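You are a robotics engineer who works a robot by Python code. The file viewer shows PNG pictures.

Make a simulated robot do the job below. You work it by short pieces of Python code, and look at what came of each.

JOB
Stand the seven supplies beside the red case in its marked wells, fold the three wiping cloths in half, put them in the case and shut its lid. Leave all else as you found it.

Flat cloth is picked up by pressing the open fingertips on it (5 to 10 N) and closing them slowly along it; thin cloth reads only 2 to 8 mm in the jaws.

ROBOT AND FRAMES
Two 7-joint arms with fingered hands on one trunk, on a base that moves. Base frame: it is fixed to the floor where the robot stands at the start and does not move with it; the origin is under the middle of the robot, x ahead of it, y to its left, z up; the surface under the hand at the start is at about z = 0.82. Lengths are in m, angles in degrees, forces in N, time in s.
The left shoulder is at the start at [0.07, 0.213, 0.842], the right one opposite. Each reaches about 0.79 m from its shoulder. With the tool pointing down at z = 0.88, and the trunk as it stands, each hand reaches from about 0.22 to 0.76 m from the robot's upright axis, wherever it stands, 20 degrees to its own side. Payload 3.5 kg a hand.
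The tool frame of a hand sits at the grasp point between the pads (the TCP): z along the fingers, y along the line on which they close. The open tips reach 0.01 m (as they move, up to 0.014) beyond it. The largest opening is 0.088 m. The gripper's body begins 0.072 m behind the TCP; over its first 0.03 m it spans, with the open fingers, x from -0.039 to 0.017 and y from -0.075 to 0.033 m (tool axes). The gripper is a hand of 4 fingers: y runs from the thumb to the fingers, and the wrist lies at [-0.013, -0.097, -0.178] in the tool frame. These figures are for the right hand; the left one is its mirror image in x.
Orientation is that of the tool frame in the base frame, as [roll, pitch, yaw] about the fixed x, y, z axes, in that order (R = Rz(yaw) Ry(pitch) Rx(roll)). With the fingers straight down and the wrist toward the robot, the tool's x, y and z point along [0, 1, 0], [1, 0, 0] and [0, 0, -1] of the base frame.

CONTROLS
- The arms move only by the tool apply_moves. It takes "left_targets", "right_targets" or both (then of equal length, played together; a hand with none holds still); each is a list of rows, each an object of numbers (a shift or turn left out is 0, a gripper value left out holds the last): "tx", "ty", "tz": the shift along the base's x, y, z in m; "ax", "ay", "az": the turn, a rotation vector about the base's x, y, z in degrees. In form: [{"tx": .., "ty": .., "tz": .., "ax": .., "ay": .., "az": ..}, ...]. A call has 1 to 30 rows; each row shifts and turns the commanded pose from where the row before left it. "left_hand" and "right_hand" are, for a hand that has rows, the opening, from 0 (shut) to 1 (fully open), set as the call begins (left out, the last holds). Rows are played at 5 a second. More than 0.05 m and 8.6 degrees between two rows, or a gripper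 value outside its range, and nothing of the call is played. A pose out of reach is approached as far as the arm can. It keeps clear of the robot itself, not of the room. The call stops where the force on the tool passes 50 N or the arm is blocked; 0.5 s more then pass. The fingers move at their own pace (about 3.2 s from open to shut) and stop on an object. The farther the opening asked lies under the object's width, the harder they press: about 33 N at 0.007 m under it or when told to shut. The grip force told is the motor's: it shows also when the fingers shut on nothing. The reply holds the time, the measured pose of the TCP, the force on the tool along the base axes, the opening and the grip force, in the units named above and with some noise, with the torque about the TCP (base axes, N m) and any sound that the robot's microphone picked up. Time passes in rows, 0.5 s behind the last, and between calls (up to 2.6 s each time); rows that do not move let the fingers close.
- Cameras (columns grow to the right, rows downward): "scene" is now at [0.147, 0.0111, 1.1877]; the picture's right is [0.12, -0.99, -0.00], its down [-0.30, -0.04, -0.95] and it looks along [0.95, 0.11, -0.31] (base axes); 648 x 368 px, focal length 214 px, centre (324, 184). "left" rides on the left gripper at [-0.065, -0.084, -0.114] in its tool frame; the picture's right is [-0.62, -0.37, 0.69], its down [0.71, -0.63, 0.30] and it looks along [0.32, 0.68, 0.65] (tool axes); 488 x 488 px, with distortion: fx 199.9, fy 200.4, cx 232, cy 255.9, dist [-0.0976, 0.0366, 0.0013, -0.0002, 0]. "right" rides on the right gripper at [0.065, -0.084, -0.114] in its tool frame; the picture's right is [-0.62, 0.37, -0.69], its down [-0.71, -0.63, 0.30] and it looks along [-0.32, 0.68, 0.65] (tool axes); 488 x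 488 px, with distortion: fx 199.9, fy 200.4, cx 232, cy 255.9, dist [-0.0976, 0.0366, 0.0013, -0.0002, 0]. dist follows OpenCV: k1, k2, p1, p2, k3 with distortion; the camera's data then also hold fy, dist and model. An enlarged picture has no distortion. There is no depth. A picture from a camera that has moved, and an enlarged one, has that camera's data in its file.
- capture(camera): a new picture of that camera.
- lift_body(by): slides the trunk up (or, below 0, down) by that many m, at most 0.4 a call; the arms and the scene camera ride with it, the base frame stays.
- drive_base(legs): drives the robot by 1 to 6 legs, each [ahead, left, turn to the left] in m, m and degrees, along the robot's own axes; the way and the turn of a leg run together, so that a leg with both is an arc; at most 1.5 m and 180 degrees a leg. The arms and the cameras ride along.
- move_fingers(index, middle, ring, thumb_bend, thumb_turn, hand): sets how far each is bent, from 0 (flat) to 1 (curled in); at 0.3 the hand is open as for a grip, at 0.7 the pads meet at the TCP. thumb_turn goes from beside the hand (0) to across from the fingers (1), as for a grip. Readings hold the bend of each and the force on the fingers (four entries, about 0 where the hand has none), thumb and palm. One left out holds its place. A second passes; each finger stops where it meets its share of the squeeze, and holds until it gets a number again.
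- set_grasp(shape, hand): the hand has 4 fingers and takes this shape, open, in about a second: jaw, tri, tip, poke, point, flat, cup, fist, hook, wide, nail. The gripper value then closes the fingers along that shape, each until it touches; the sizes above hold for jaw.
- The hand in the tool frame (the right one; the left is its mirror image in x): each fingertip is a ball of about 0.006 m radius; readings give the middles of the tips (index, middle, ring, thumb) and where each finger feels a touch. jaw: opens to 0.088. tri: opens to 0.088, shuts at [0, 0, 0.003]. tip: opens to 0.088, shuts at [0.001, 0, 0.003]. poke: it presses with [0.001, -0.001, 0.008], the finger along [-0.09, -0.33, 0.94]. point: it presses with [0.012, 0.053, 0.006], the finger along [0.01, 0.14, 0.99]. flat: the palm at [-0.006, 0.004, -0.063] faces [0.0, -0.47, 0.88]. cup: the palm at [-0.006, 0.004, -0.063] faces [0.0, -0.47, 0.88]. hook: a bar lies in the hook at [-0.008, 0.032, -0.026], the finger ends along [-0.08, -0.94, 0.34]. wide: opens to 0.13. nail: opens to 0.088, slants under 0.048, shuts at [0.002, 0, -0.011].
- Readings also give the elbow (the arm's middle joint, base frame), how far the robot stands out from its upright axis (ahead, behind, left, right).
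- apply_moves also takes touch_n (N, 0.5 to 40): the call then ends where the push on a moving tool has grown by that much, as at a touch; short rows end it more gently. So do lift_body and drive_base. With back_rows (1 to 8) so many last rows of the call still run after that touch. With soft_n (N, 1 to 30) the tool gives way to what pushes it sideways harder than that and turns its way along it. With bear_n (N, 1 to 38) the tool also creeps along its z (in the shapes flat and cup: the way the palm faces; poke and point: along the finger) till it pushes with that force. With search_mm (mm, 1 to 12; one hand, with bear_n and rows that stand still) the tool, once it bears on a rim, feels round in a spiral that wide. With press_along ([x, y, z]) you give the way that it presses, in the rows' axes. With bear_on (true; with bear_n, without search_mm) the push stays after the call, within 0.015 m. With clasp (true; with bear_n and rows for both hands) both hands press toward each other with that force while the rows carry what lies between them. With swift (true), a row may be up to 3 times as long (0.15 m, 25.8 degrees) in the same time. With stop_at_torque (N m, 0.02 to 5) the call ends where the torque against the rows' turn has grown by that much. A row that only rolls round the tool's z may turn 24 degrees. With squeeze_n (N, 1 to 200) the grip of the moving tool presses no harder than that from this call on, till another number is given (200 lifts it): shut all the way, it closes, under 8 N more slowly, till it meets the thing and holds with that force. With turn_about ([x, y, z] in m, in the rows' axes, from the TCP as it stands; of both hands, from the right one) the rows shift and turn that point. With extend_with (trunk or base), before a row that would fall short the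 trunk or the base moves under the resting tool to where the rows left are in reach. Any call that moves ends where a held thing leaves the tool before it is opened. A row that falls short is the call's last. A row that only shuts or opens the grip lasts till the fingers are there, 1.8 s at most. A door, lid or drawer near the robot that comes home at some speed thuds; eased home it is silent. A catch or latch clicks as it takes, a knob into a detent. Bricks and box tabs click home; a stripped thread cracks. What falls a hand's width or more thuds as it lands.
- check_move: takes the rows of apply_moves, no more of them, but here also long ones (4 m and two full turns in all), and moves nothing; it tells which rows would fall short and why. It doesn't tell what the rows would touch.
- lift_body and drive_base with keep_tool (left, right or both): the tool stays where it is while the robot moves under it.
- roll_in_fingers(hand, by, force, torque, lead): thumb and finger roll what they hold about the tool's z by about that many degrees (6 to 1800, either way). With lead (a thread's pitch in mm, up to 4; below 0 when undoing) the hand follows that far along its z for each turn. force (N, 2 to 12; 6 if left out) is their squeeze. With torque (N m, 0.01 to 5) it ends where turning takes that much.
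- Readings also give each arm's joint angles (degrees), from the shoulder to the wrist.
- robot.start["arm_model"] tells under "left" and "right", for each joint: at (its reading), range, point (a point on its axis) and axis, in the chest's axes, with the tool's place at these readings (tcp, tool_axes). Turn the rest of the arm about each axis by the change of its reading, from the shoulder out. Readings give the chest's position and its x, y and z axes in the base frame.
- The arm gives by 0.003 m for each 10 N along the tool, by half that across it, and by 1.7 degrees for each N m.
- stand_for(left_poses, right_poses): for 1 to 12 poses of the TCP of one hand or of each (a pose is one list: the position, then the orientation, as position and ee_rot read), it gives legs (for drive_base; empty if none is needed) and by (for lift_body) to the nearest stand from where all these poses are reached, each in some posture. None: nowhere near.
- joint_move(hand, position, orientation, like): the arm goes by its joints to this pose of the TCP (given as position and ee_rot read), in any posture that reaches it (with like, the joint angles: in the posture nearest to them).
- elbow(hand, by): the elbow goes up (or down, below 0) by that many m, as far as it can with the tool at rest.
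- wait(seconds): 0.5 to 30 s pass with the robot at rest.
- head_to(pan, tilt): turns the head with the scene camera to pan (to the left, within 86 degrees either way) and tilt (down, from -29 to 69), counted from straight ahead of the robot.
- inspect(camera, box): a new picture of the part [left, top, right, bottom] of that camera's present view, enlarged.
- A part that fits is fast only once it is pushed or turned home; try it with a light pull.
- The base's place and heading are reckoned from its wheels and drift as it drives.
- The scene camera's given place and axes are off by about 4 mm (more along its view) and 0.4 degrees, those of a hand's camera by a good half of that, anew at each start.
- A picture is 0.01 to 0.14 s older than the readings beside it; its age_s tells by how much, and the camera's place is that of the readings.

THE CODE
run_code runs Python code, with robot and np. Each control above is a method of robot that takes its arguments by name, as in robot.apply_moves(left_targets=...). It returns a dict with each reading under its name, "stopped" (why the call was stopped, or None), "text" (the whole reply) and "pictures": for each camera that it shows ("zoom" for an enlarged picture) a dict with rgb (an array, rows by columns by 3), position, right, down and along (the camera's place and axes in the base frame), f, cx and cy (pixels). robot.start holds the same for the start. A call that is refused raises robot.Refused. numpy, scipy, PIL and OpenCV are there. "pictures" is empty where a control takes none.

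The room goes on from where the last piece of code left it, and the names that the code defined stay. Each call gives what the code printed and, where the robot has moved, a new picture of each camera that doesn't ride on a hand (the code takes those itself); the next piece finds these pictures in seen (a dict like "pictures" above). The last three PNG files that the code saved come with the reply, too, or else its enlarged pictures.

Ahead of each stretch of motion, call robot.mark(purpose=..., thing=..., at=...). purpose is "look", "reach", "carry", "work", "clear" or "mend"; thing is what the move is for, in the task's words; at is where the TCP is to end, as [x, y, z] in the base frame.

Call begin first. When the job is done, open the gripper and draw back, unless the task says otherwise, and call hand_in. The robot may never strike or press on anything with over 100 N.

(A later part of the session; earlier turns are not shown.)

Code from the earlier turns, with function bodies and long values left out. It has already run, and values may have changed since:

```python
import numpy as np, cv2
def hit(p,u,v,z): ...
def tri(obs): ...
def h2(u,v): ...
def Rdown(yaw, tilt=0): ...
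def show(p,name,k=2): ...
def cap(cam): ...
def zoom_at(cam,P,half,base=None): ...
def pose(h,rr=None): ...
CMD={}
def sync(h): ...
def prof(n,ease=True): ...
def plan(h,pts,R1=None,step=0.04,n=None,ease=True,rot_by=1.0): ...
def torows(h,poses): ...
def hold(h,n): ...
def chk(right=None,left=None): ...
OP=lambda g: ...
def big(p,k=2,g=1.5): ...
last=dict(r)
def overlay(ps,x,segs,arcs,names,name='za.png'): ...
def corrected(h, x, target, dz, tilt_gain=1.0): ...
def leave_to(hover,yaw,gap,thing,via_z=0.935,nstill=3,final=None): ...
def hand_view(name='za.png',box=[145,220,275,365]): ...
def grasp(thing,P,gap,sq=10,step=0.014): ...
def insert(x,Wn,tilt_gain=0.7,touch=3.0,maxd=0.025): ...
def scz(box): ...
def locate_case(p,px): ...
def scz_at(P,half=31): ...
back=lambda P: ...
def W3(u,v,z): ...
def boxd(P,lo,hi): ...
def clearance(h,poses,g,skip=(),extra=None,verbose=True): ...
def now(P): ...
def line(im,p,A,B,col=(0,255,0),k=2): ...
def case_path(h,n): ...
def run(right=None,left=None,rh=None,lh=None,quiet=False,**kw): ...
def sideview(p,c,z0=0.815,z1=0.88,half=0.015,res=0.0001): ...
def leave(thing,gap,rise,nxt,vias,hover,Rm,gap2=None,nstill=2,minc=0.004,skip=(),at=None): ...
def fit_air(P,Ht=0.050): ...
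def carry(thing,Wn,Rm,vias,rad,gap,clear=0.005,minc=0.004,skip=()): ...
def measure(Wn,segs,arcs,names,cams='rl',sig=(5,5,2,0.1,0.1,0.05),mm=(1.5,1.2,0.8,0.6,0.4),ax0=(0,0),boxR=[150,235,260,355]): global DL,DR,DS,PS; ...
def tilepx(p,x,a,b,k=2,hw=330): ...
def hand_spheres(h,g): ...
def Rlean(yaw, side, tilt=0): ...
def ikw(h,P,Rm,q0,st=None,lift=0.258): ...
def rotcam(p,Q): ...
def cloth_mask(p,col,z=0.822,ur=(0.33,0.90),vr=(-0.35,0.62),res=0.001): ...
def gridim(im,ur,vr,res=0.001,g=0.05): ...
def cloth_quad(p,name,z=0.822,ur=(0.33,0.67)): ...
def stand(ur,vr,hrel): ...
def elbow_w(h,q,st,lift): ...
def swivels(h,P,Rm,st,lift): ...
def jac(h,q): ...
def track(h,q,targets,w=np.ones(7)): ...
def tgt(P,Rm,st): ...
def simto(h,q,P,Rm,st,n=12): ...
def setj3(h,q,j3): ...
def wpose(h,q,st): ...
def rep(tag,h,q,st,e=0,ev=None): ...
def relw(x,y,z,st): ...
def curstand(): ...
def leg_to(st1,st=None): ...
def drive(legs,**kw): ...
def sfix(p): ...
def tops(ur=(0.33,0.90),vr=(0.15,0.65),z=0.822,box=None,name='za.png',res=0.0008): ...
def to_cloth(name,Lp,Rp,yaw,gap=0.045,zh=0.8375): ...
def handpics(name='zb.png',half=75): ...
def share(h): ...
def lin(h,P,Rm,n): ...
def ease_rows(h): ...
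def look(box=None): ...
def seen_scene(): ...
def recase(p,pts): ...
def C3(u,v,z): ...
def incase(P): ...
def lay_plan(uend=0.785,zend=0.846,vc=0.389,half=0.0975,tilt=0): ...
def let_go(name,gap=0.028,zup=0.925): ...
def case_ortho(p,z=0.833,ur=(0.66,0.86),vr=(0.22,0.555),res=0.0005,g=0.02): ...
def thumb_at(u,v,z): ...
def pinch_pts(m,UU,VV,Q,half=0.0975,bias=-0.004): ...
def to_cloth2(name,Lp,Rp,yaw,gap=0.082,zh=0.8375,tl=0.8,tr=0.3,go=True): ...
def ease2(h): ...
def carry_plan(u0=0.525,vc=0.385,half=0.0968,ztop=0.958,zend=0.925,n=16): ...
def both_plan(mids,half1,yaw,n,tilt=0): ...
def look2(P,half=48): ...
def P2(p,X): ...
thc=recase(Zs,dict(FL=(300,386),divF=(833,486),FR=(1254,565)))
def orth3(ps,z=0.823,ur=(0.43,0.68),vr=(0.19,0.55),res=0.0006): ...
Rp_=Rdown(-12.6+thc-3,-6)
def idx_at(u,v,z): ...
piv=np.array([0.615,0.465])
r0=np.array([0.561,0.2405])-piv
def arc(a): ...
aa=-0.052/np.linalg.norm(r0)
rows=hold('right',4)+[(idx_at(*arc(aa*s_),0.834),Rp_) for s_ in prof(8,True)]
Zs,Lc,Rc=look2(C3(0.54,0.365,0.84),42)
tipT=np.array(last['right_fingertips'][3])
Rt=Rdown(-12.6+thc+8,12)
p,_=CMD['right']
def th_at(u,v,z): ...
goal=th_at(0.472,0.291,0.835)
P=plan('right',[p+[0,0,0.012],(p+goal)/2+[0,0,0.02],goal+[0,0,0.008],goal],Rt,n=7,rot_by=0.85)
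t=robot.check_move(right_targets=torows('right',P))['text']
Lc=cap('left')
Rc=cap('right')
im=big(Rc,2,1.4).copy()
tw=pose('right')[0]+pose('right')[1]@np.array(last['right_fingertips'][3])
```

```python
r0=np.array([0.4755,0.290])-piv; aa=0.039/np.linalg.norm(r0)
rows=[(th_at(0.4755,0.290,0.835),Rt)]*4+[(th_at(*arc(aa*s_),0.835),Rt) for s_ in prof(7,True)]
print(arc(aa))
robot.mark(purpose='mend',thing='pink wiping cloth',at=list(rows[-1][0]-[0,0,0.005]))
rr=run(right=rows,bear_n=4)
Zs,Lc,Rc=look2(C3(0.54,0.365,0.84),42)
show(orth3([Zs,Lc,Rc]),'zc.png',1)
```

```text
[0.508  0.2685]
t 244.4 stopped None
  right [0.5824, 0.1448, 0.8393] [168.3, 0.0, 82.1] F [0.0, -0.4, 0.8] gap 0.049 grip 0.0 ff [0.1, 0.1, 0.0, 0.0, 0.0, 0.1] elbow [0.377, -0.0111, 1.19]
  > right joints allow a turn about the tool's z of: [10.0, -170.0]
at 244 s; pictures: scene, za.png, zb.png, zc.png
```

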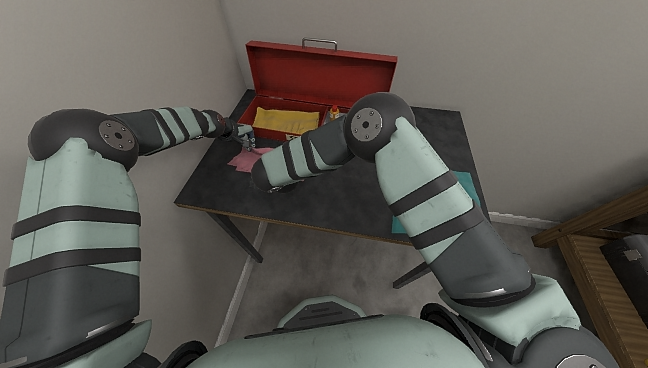

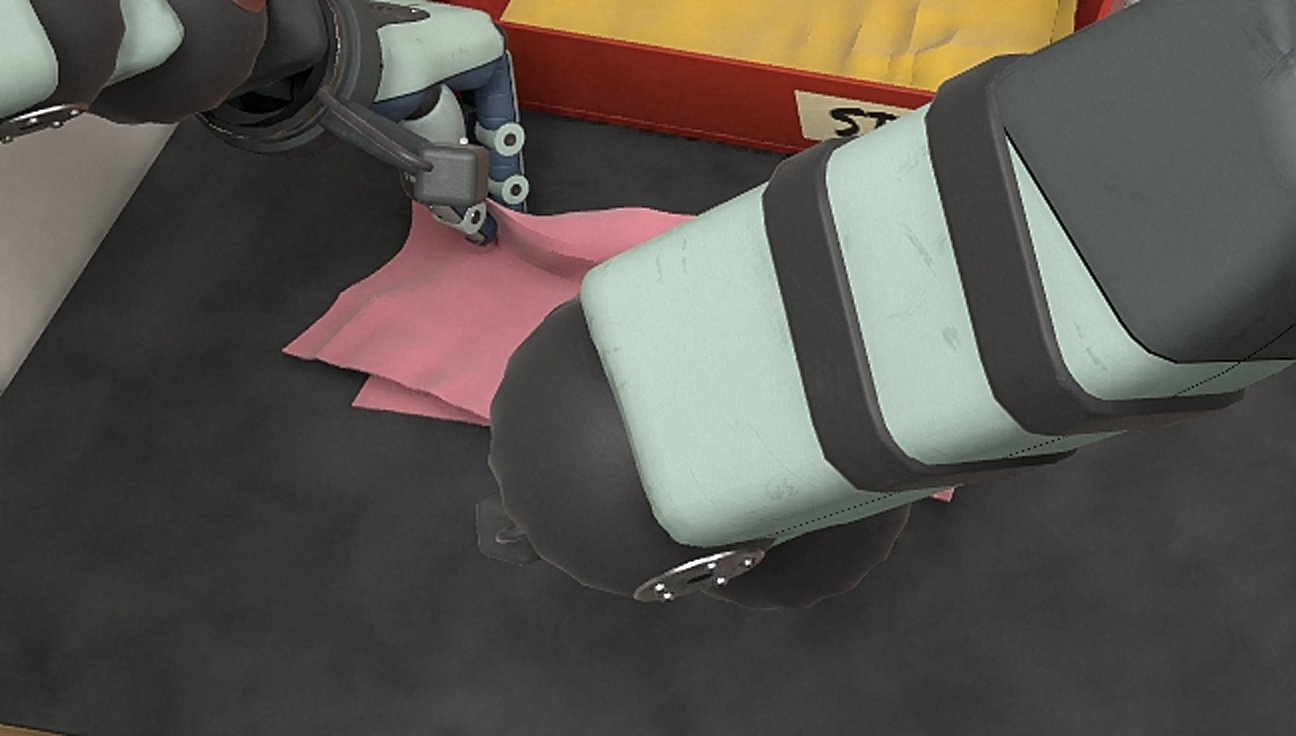

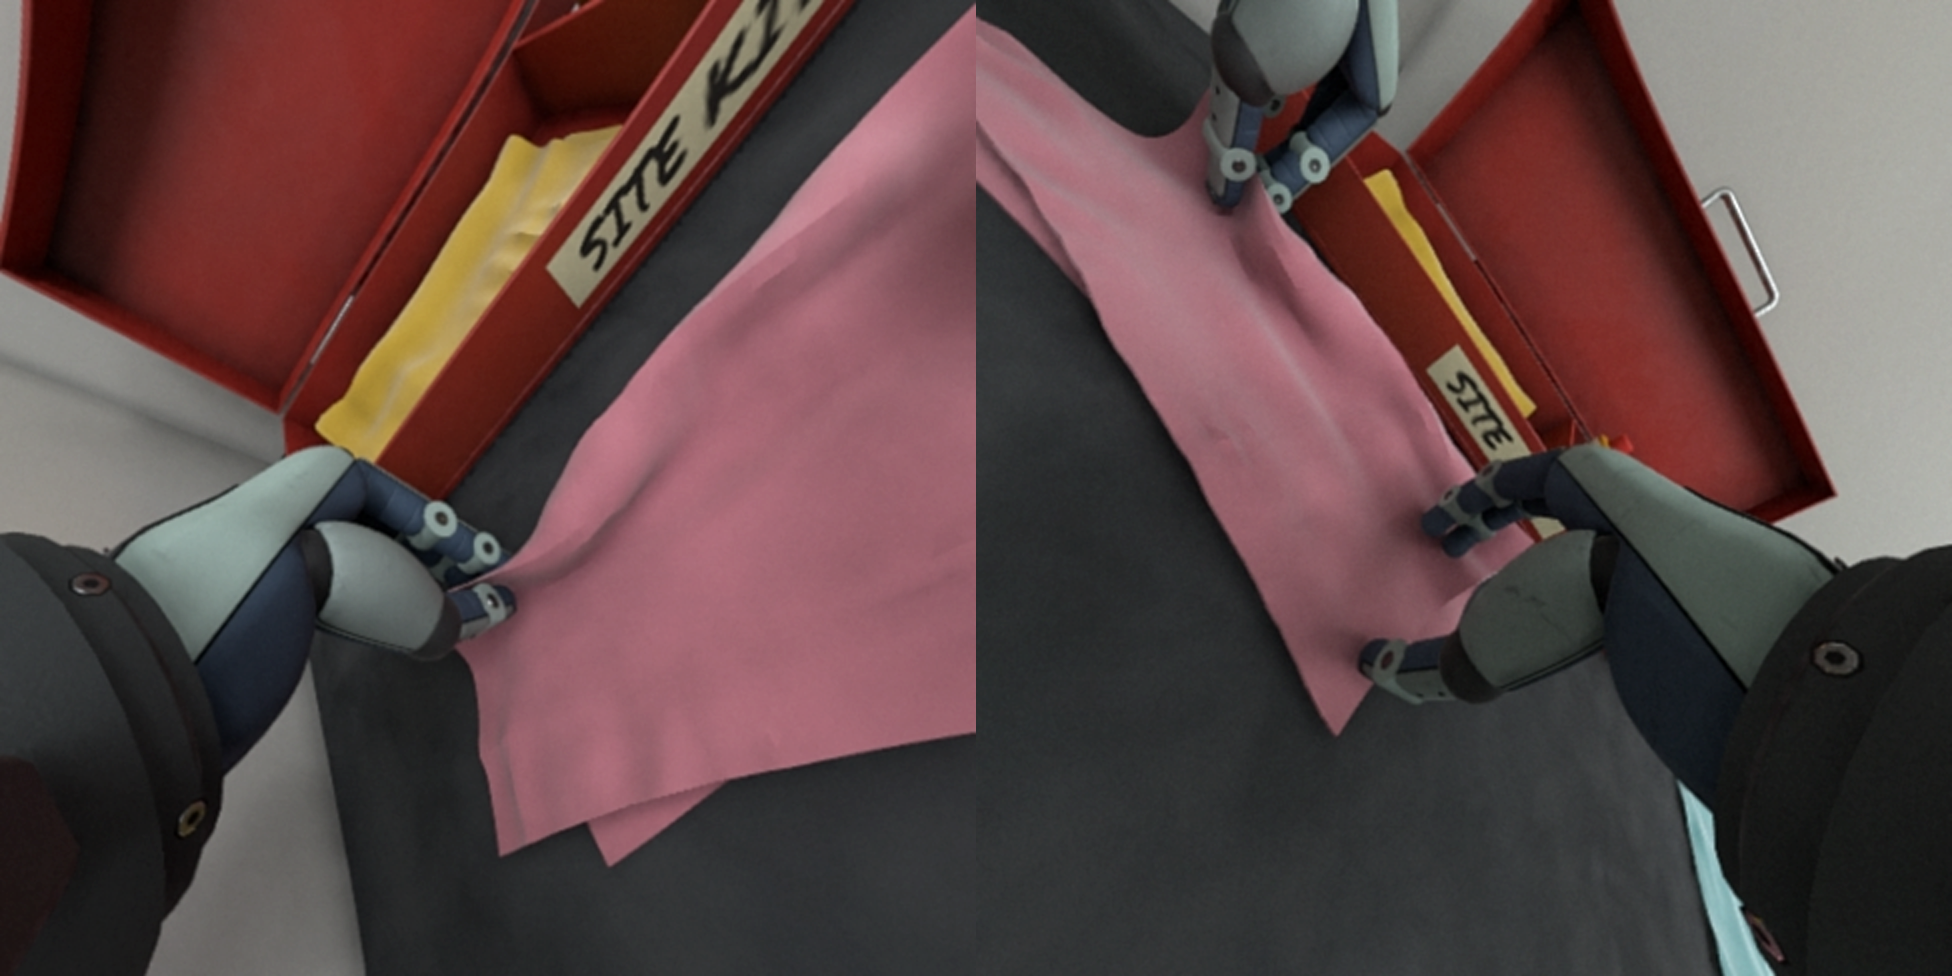

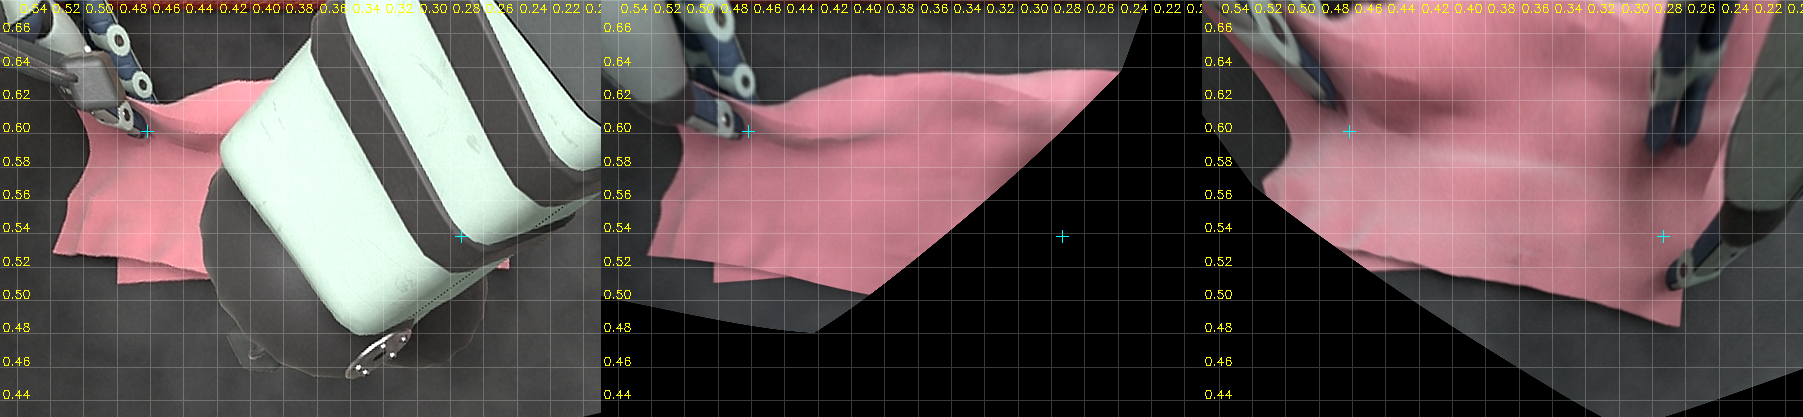

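```python
TR=incase(hit(Rc,*h2(1338-976,737),0.823)); print('TR',TR,'LR',incase(hit(Zs,*h2(951,501),0.823)))
sync('right'); s0=np.array([TR[0]+0.0085,TR[1]+0.012])
p,_=CMD['right']; goal=th_at(*s0,0.8335)
P=[(p+[0,0,0.006],Rt),((p+goal)/2+[0,0,0.008],Rt),(goal+[0,0,0.003],Rt),(goal,Rt)]
robot.mark(purpose='mend',thing='pink wiping cloth',at=list(th_at(s0[0]+0.021,s0[1]-0.012,0.829)))
rr=run(right=P,quiet=True)
rows=[(goal,Rt)]*5+[(th_at(s0[0]+0.021*s_,s0[1]-0.012*s_,0.8335),Rt) for s_ in prof(6,True)]
rr=run(right=rows,bear_n=7)
Zs,Lc,Rc=look2(C3(0.54,0.365,0.84),42)
show(orth3([Zs,Lc,Rc]),'zc.png',1)
```

```text
TR [0.4845 0.263  0.823 ] LR [0.5192 0.2442 0.823 ]
t 248.4 stopped None
  right [0.5881, 0.1384, 0.8386] [168.0, -0.1, 81.5] F [-0.2, 0.2, 0.8] gap 0.047 grip 0.0 ff [0.0, 0.1, 0.1, 0.0, 0.0, 0.0] elbow [0.3779, -0.014, 1.1902]
  > right joints allow a turn about the tool's z of: [20.0, -170.0]
at 248 s; pictures: scene, za.png, zb.png, zc.png
```

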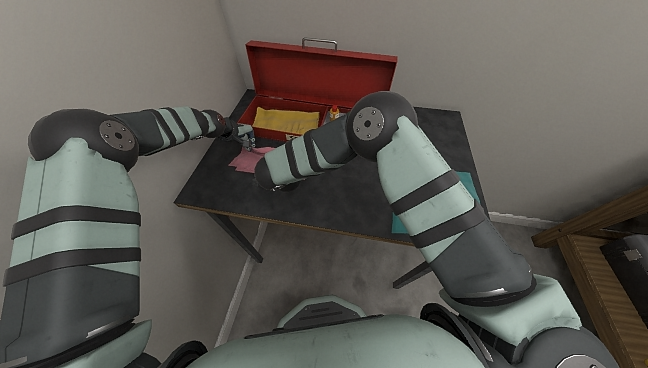

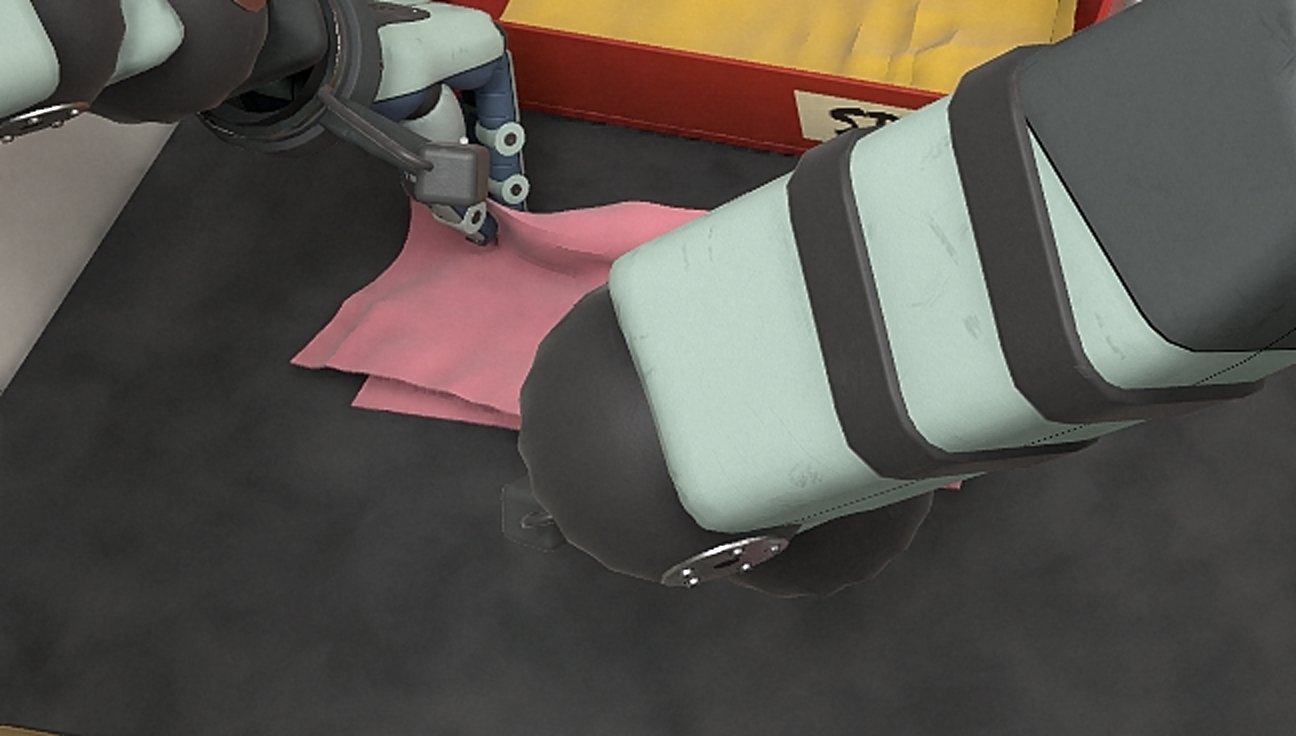

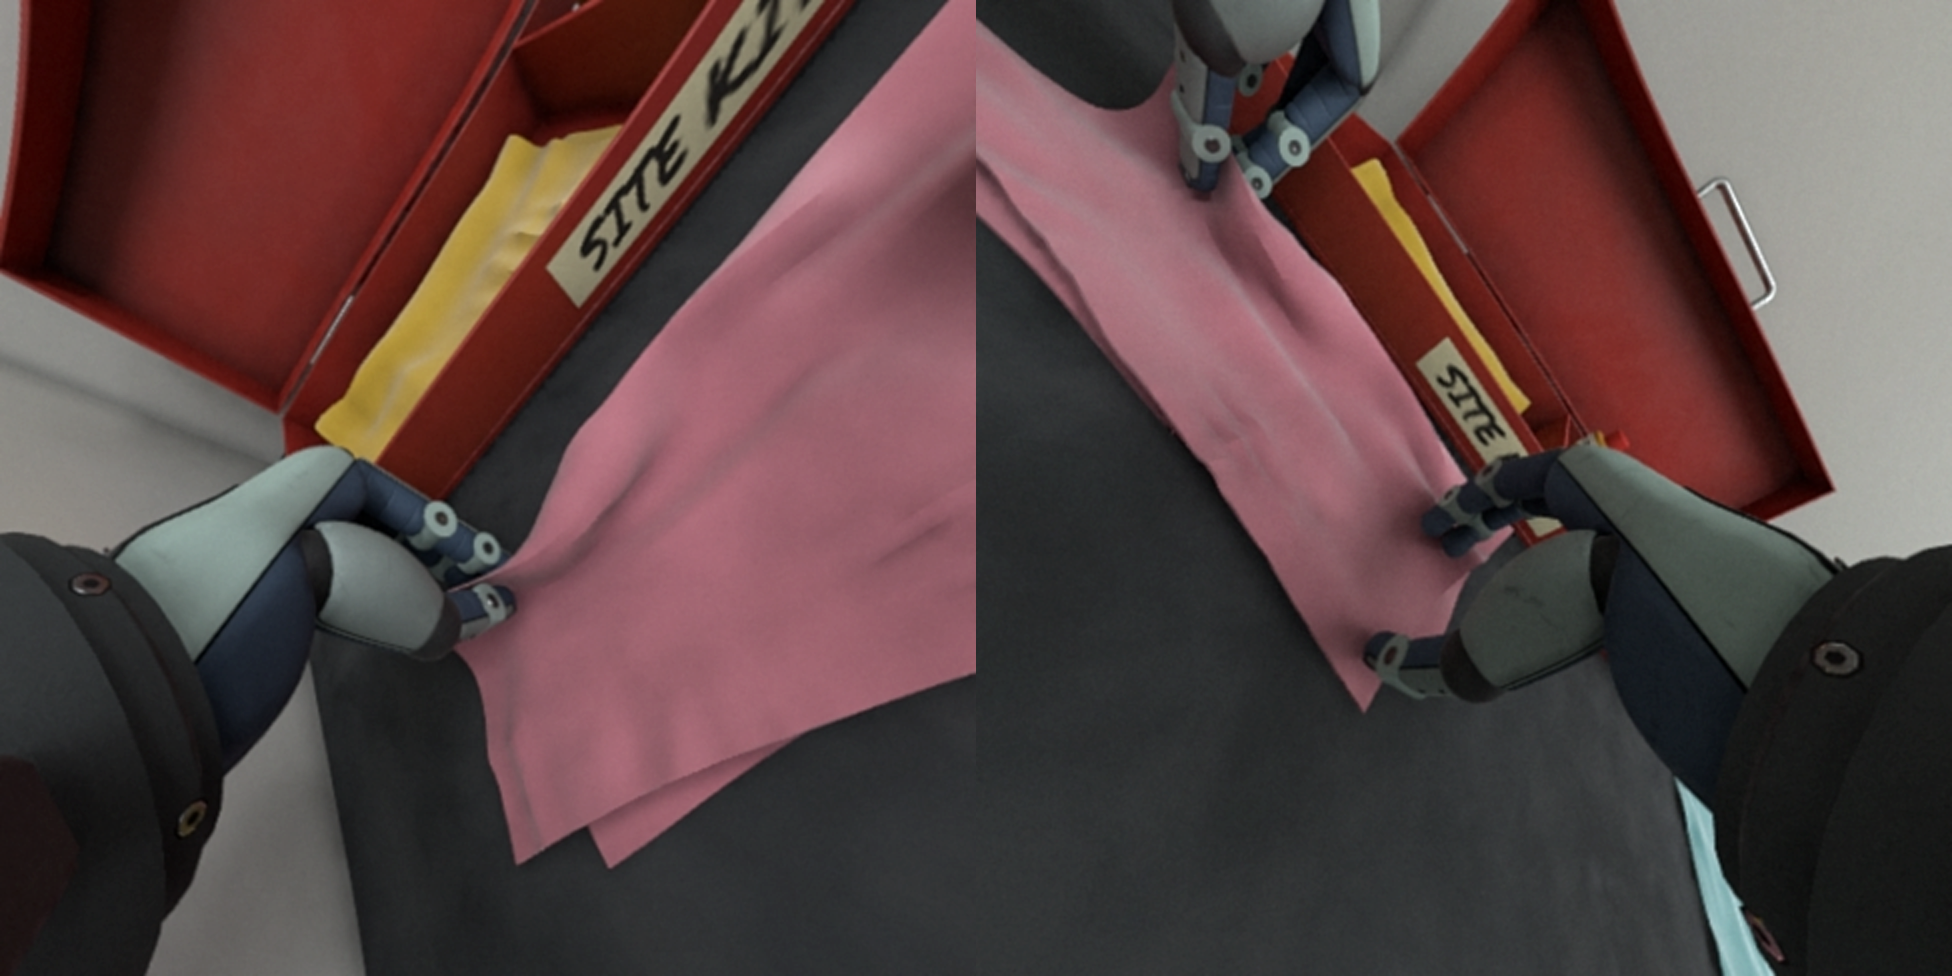

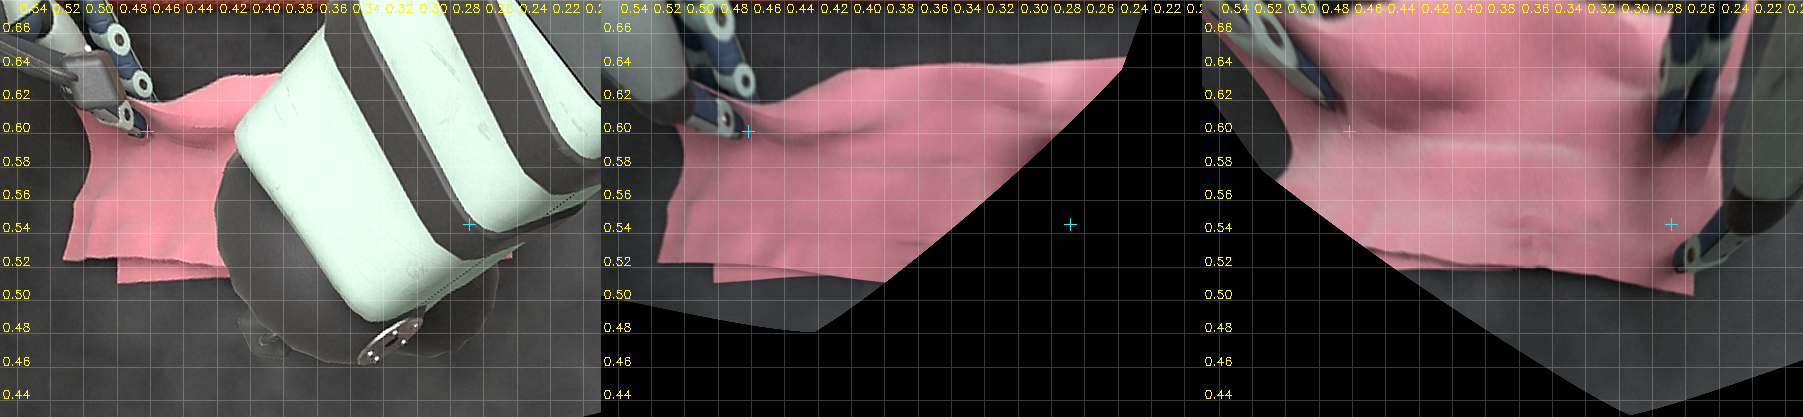

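```python
sync('right'); p,_=CMD['right']; R0=Rdown(-12.6+thc,0); c=incase(p)
P=plan('right',[C3(c[0]+0.004,c[1],0.858),C3(0.57,0.268,0.876),C3(0.595,0.267,0.874)],R0,n=7,rot_by=0.9)
clearance('right',P,0.049,skip=('table',))
robot.mark(purpose='reach',thing='pink wiping cloth',at=list(C3(0.597,0.267,0.84)))
rr=run(right=P)
Zs,Lc,Rc=look2(C3(0.55,0.365,0.84),42)
Zr=sfix(zoom_at('scene',C3(0.565,0.255,0.835),16,sfix(cap('scene')))); show(big(Zr,2,1.4),'zc.png',1)
```

```text
right clearance mm (row): {}
t 250.3 stopped None
  right [0.6353, 0.1229, 0.874] [-179.9, 0.2, 74.2] F [0.1, -0.2, 0.1] gap 0.049 grip 0.0 ff [0.0, 0.0, 0.1, 0.0, 0.0, 0.1] elbow [0.3829, -0.028, 1.1937]
  > right joints allow a turn about the tool's z of: [10.0, -130.0]
at 250 s; pictures: scene, za.png, zb.png, zc.png
```

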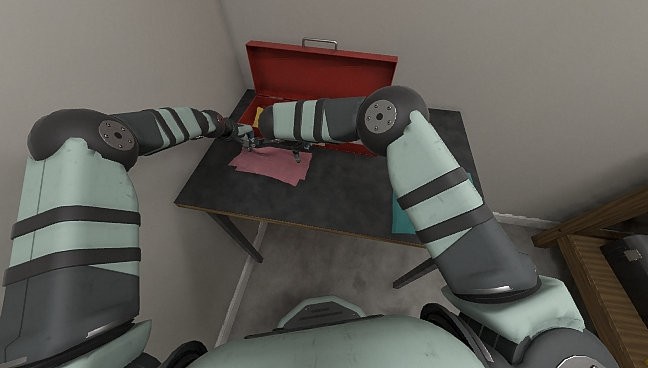

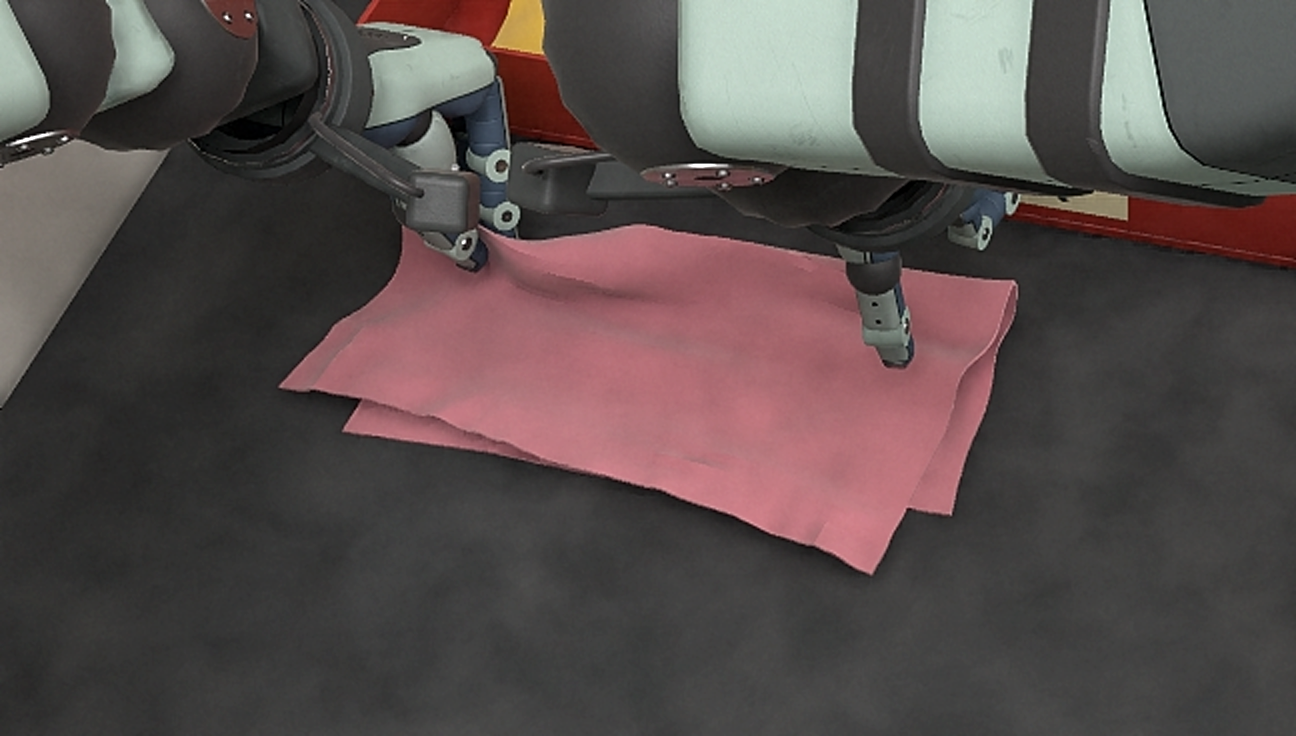

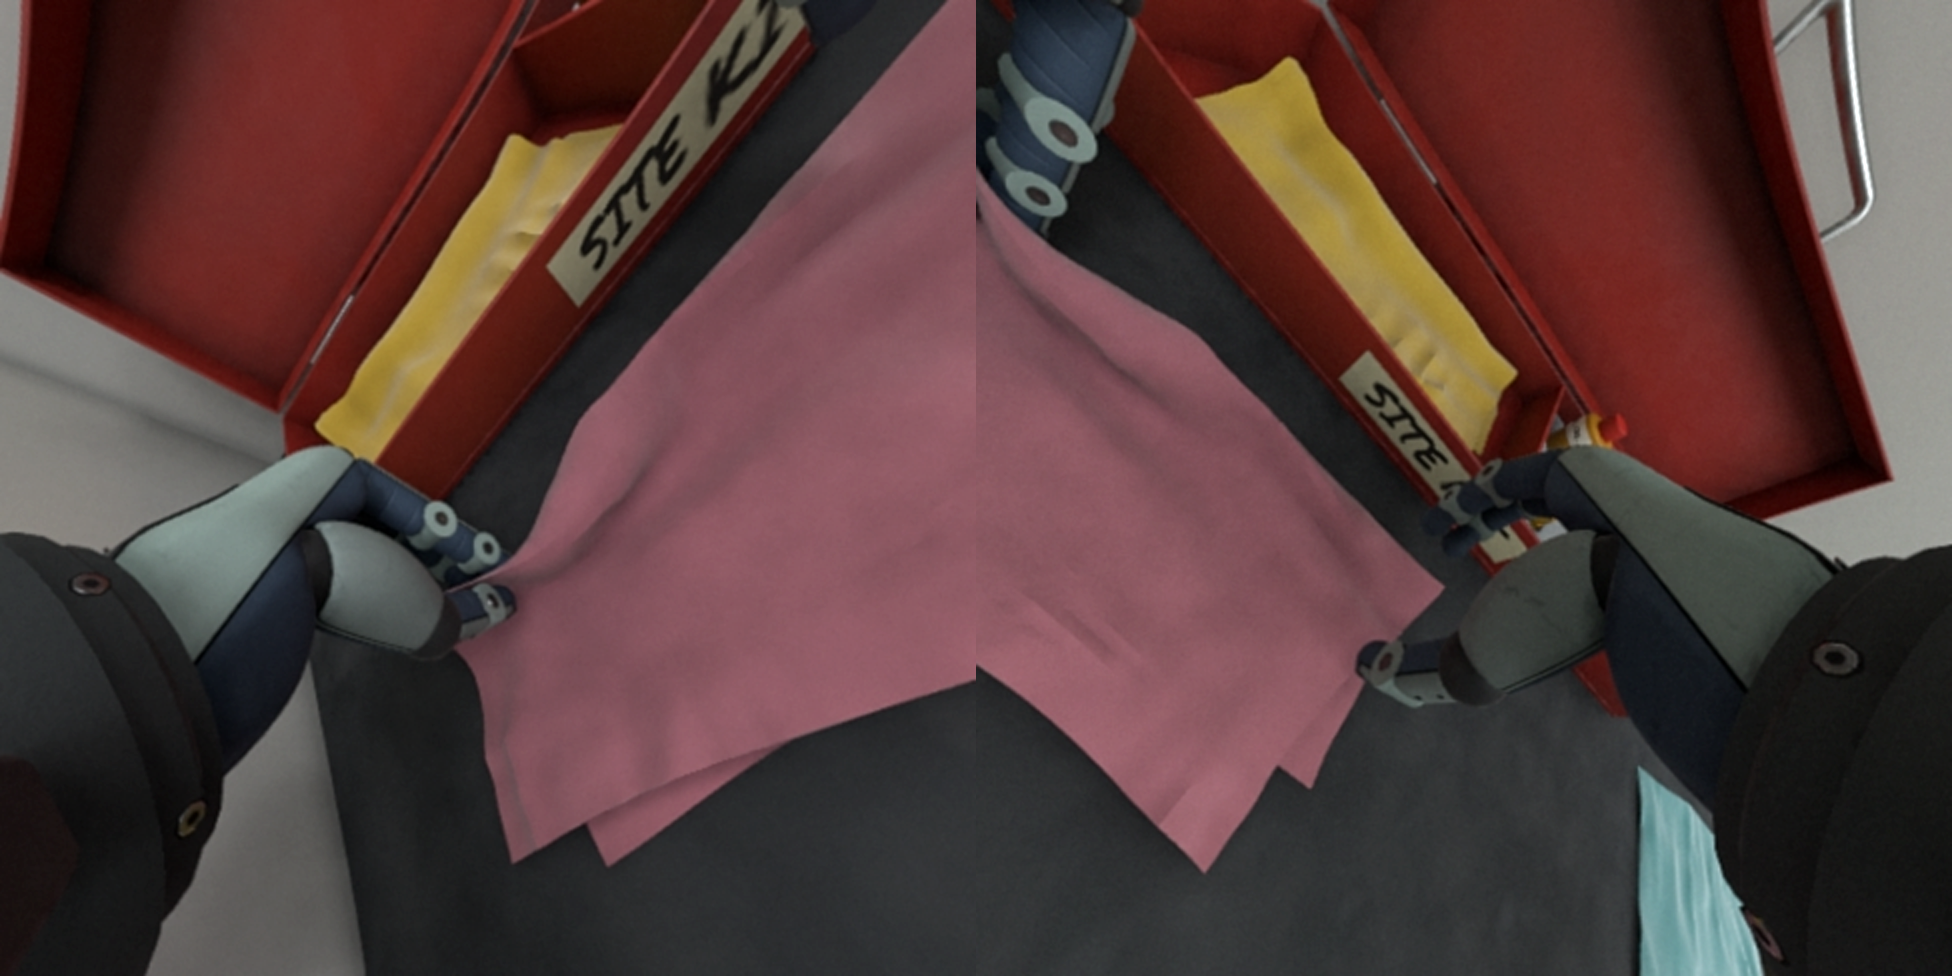

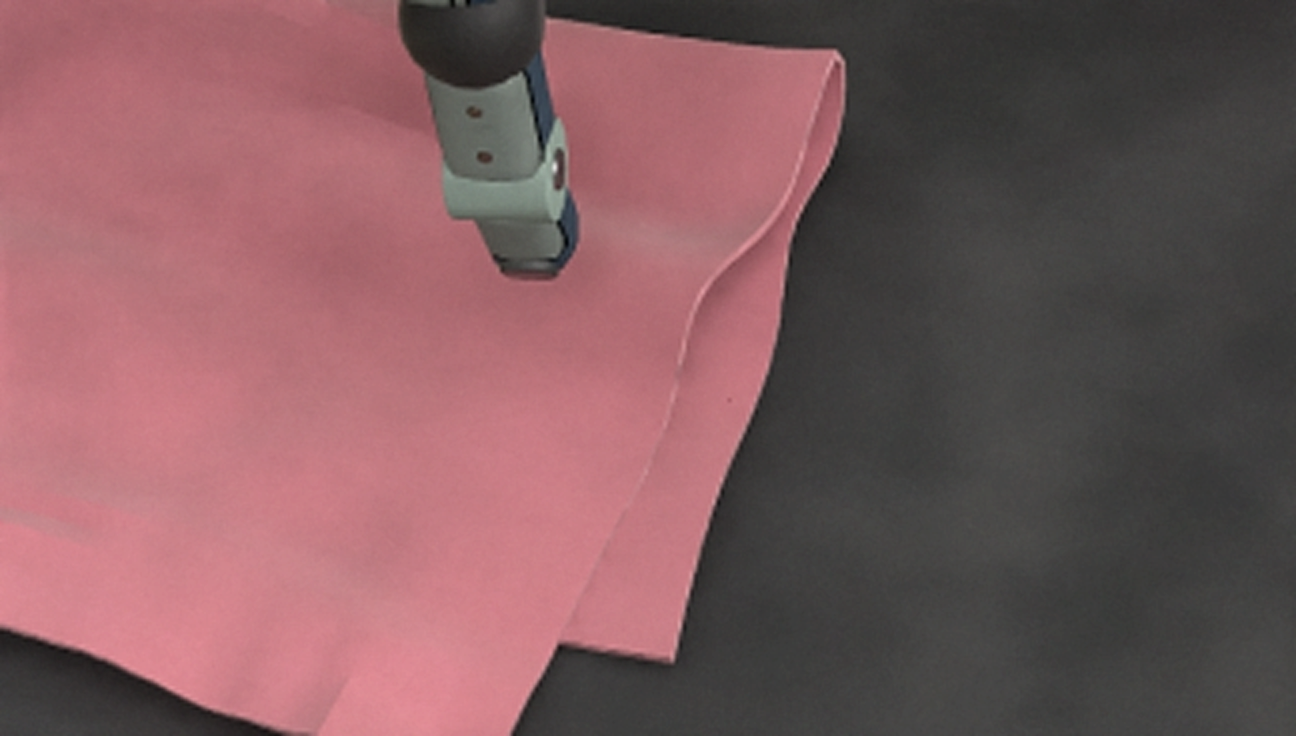

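```python
for k,o in dict(TR=[(Zs,*h2(872,575)),(Rc,*h2(1205-976,873))],LR=[(Zs,*h2(951,515)),(Rc,*h2(1312-976,789))],
   TL=[(Zs,*h2(279,387)),(Lc,*h2(514,863))],LL=[(Zs,*h2(343,432)),(Lc,*h2(609,866))],
   loop=[(Zr,*h2(836,50)),(Rc,*h2(1445-976,585))],bump=[(Zs,*h2(645,225)),(Lc,*h2(585,415))]).items():
    X,r_=tri(o); print(k,incase(X),r_)
for px in ((845,95),(832,160),(793,240),(775,350)): print(px,[incase(hit(Zr,*h2(*px),z)).round(3) for z in (0.823,0.835)])
```

```text
TR [0.4928 0.2606 0.8271] [0.0022, 0.0022]
LR [0.5255 0.2408 0.8265] [0.0025, 0.0025]
TL [0.5227 0.5122 0.8268] [0.0012, 0.0012]
LL [0.5108 0.4815 0.822 ] [0.0012, 0.0012]
loop [0.6217 0.2426 0.8507] [0.0026, 0.0026]
bump [0.6145 0.3912 0.8512] [0.0009, 0.0009]
(845, 95) [array([0.633, 0.246, 0.823]), array([0.623, 0.243, 0.835])]
(832, 160) [array([0.62 , 0.245, 0.823]), array([0.61 , 0.242, 0.835])]
(793, 240) [array([0.604, 0.246, 0.823]), array([0.594, 0.243, 0.835])]
(775, 350) [array([0.583, 0.243, 0.823]), array([0.573, 0.24 , 0.835])]
at 250 s; pictures: none, as the robot has not moved
```

```python
P=plan('right',[C3(0.604,0.268,0.862),C3(0.607,0.268,0.846),C3(0.607,0.268,0.8345)],R0,n=5)
clearance('right',P,0.049,skip=('table',))
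robot.mark(purpose='reach',thing='pink wiping cloth',at=list(P[-1][0]))
rr=run(right=P)
Zr=sfix(zoom_at('scene',C3(0.565,0.255,0.835),18,sfix(cap('scene')))); show(big(Zr,2,1.4),'za.png',1)
Lc=cap('left'); Rc=cap('right'); show(np.hstack([big(Lc,2,1.4),big(Rc,2,1.4)]),'zb.png',1)
print(incase(pose('right')[0]))
```

```text
right clearance mm (row): {'front': (13, 3), 'div': (20, 3), 'plate': (23, 4)}
t 251.8 stopped None
  right [0.6465, 0.1207, 0.8341] [180.0, 0.2, 74.2] F [0.2, -0.2, 0.5] gap 0.049 grip 0.1 ff [0.0, 0.1, 0.0, 0.0, 0.0, 0.0] elbow [0.3889, -0.0222, 1.1652]
  > right joints allow a turn about the tool's z of: [10.0, -120.0]
[0.6065 0.2676 0.8341]
at 252 s; pictures: scene, za.png, zb.png
```

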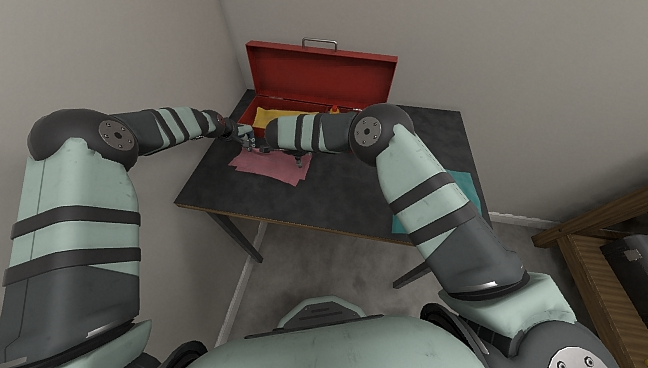

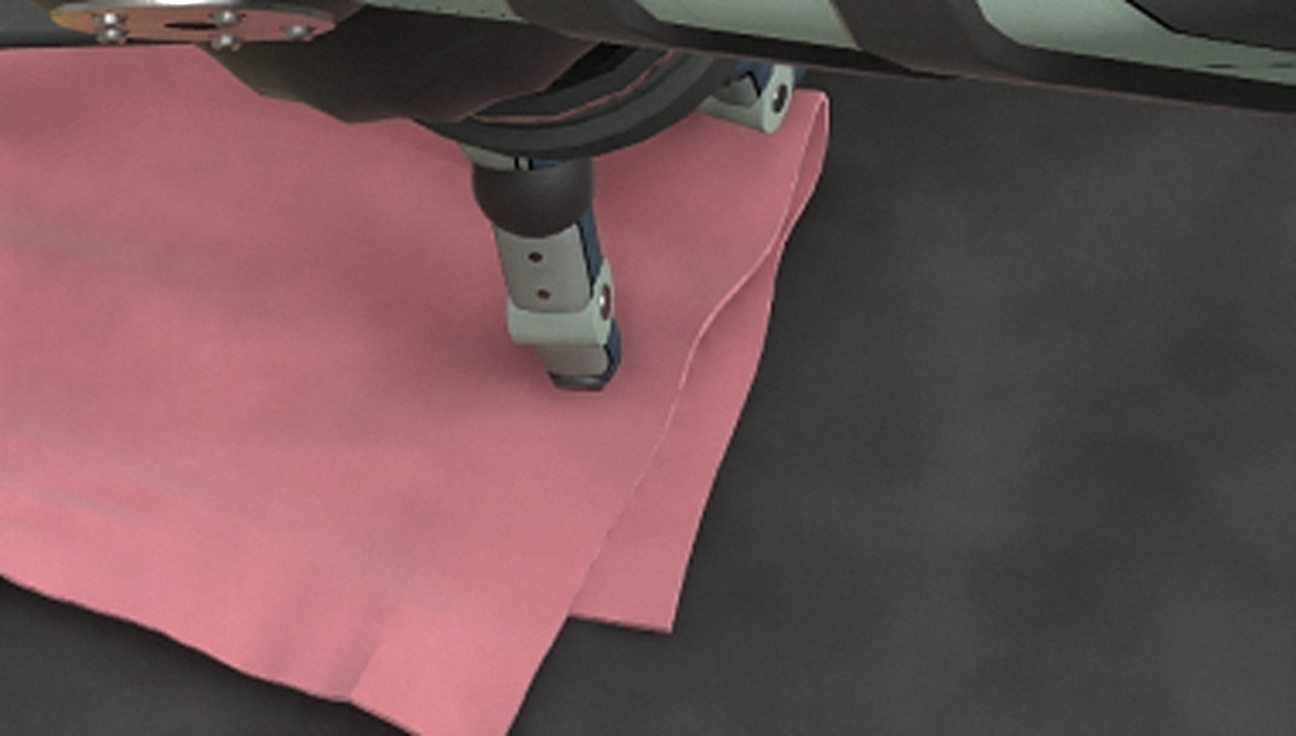

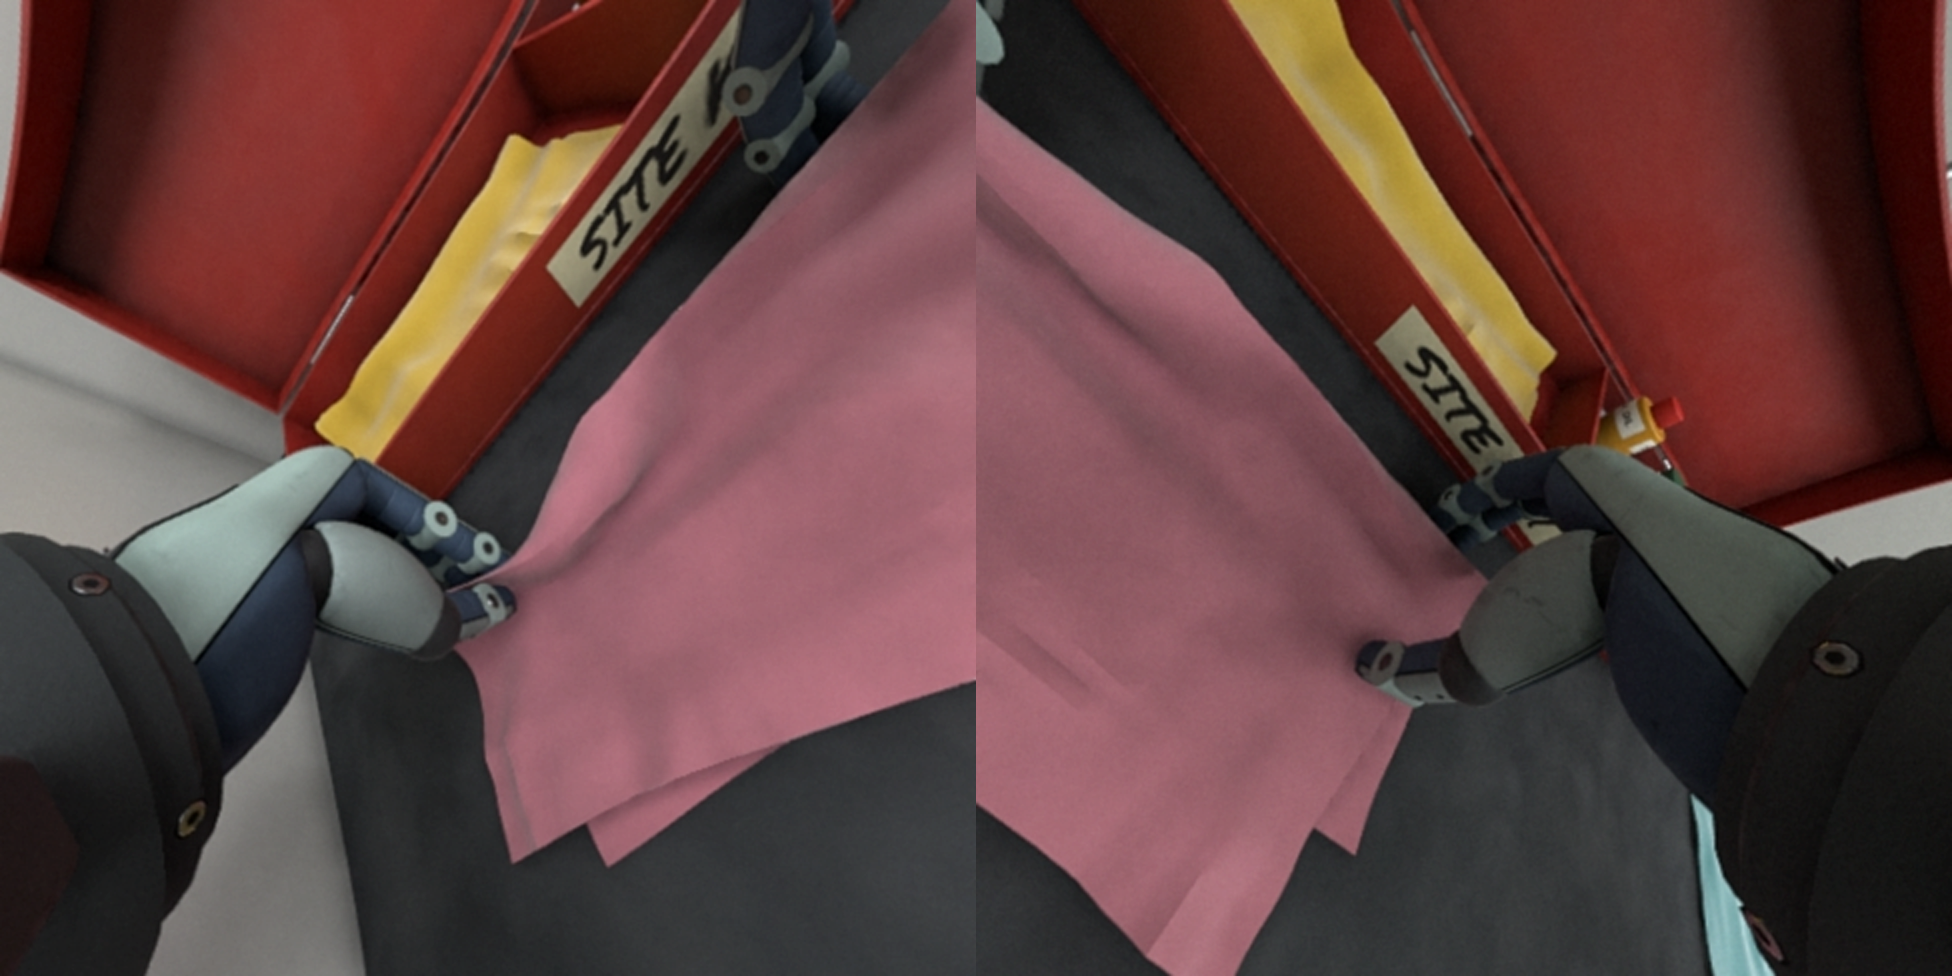

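```python
robot.mark(purpose='work',thing='pink wiping cloth',at=list(C3(0.624,0.268,0.8345)))
rows=[(C3(0.607+0.0105*a,0.268,0.8345),R0) for a in np.linspace(0.2,1,5)]
rr=run(right=rows,rh=OP(0.023))
def corners_R():
    ps=sfix(cap('scene')); Zr=sfix(zoom_at('scene',C3(0.56,0.27,0.83),22,ps)); show(big(Zr,2,1.4),'za.png',1)
    Lc=cap('left'); Rc=cap('right'); show(np.hstack([big(Lc,2,1.4),big(Rc,2,1.4)]),'zb.png',1)
    Zs=sfix(zoom_at('scene',C3(0.55,0.365,0.84),42,ps)); show(orth3([Zs,Lc,Rc]),'zc.png',1); return Zr,Zs,Lc,Rc
Zr,Zs,Lc,Rc=corners_R()
```

```text
t 253.3 stopped None
  right [0.657, 0.1179, 0.8335] [180.0, 0.2, 74.2] F [-0.1, -0.1, 0.2] gap 0.0205 grip 5.2 ff [0.1, 0.0, 0.0, 0.0, 0.0, 0.0] elbow [0.39, -0.02, 1.1601]
  > right joints allow a turn about the tool's z of: [10.0, -110.0]
at 254 s; pictures: scene, za.png, zb.png, zc.png
```

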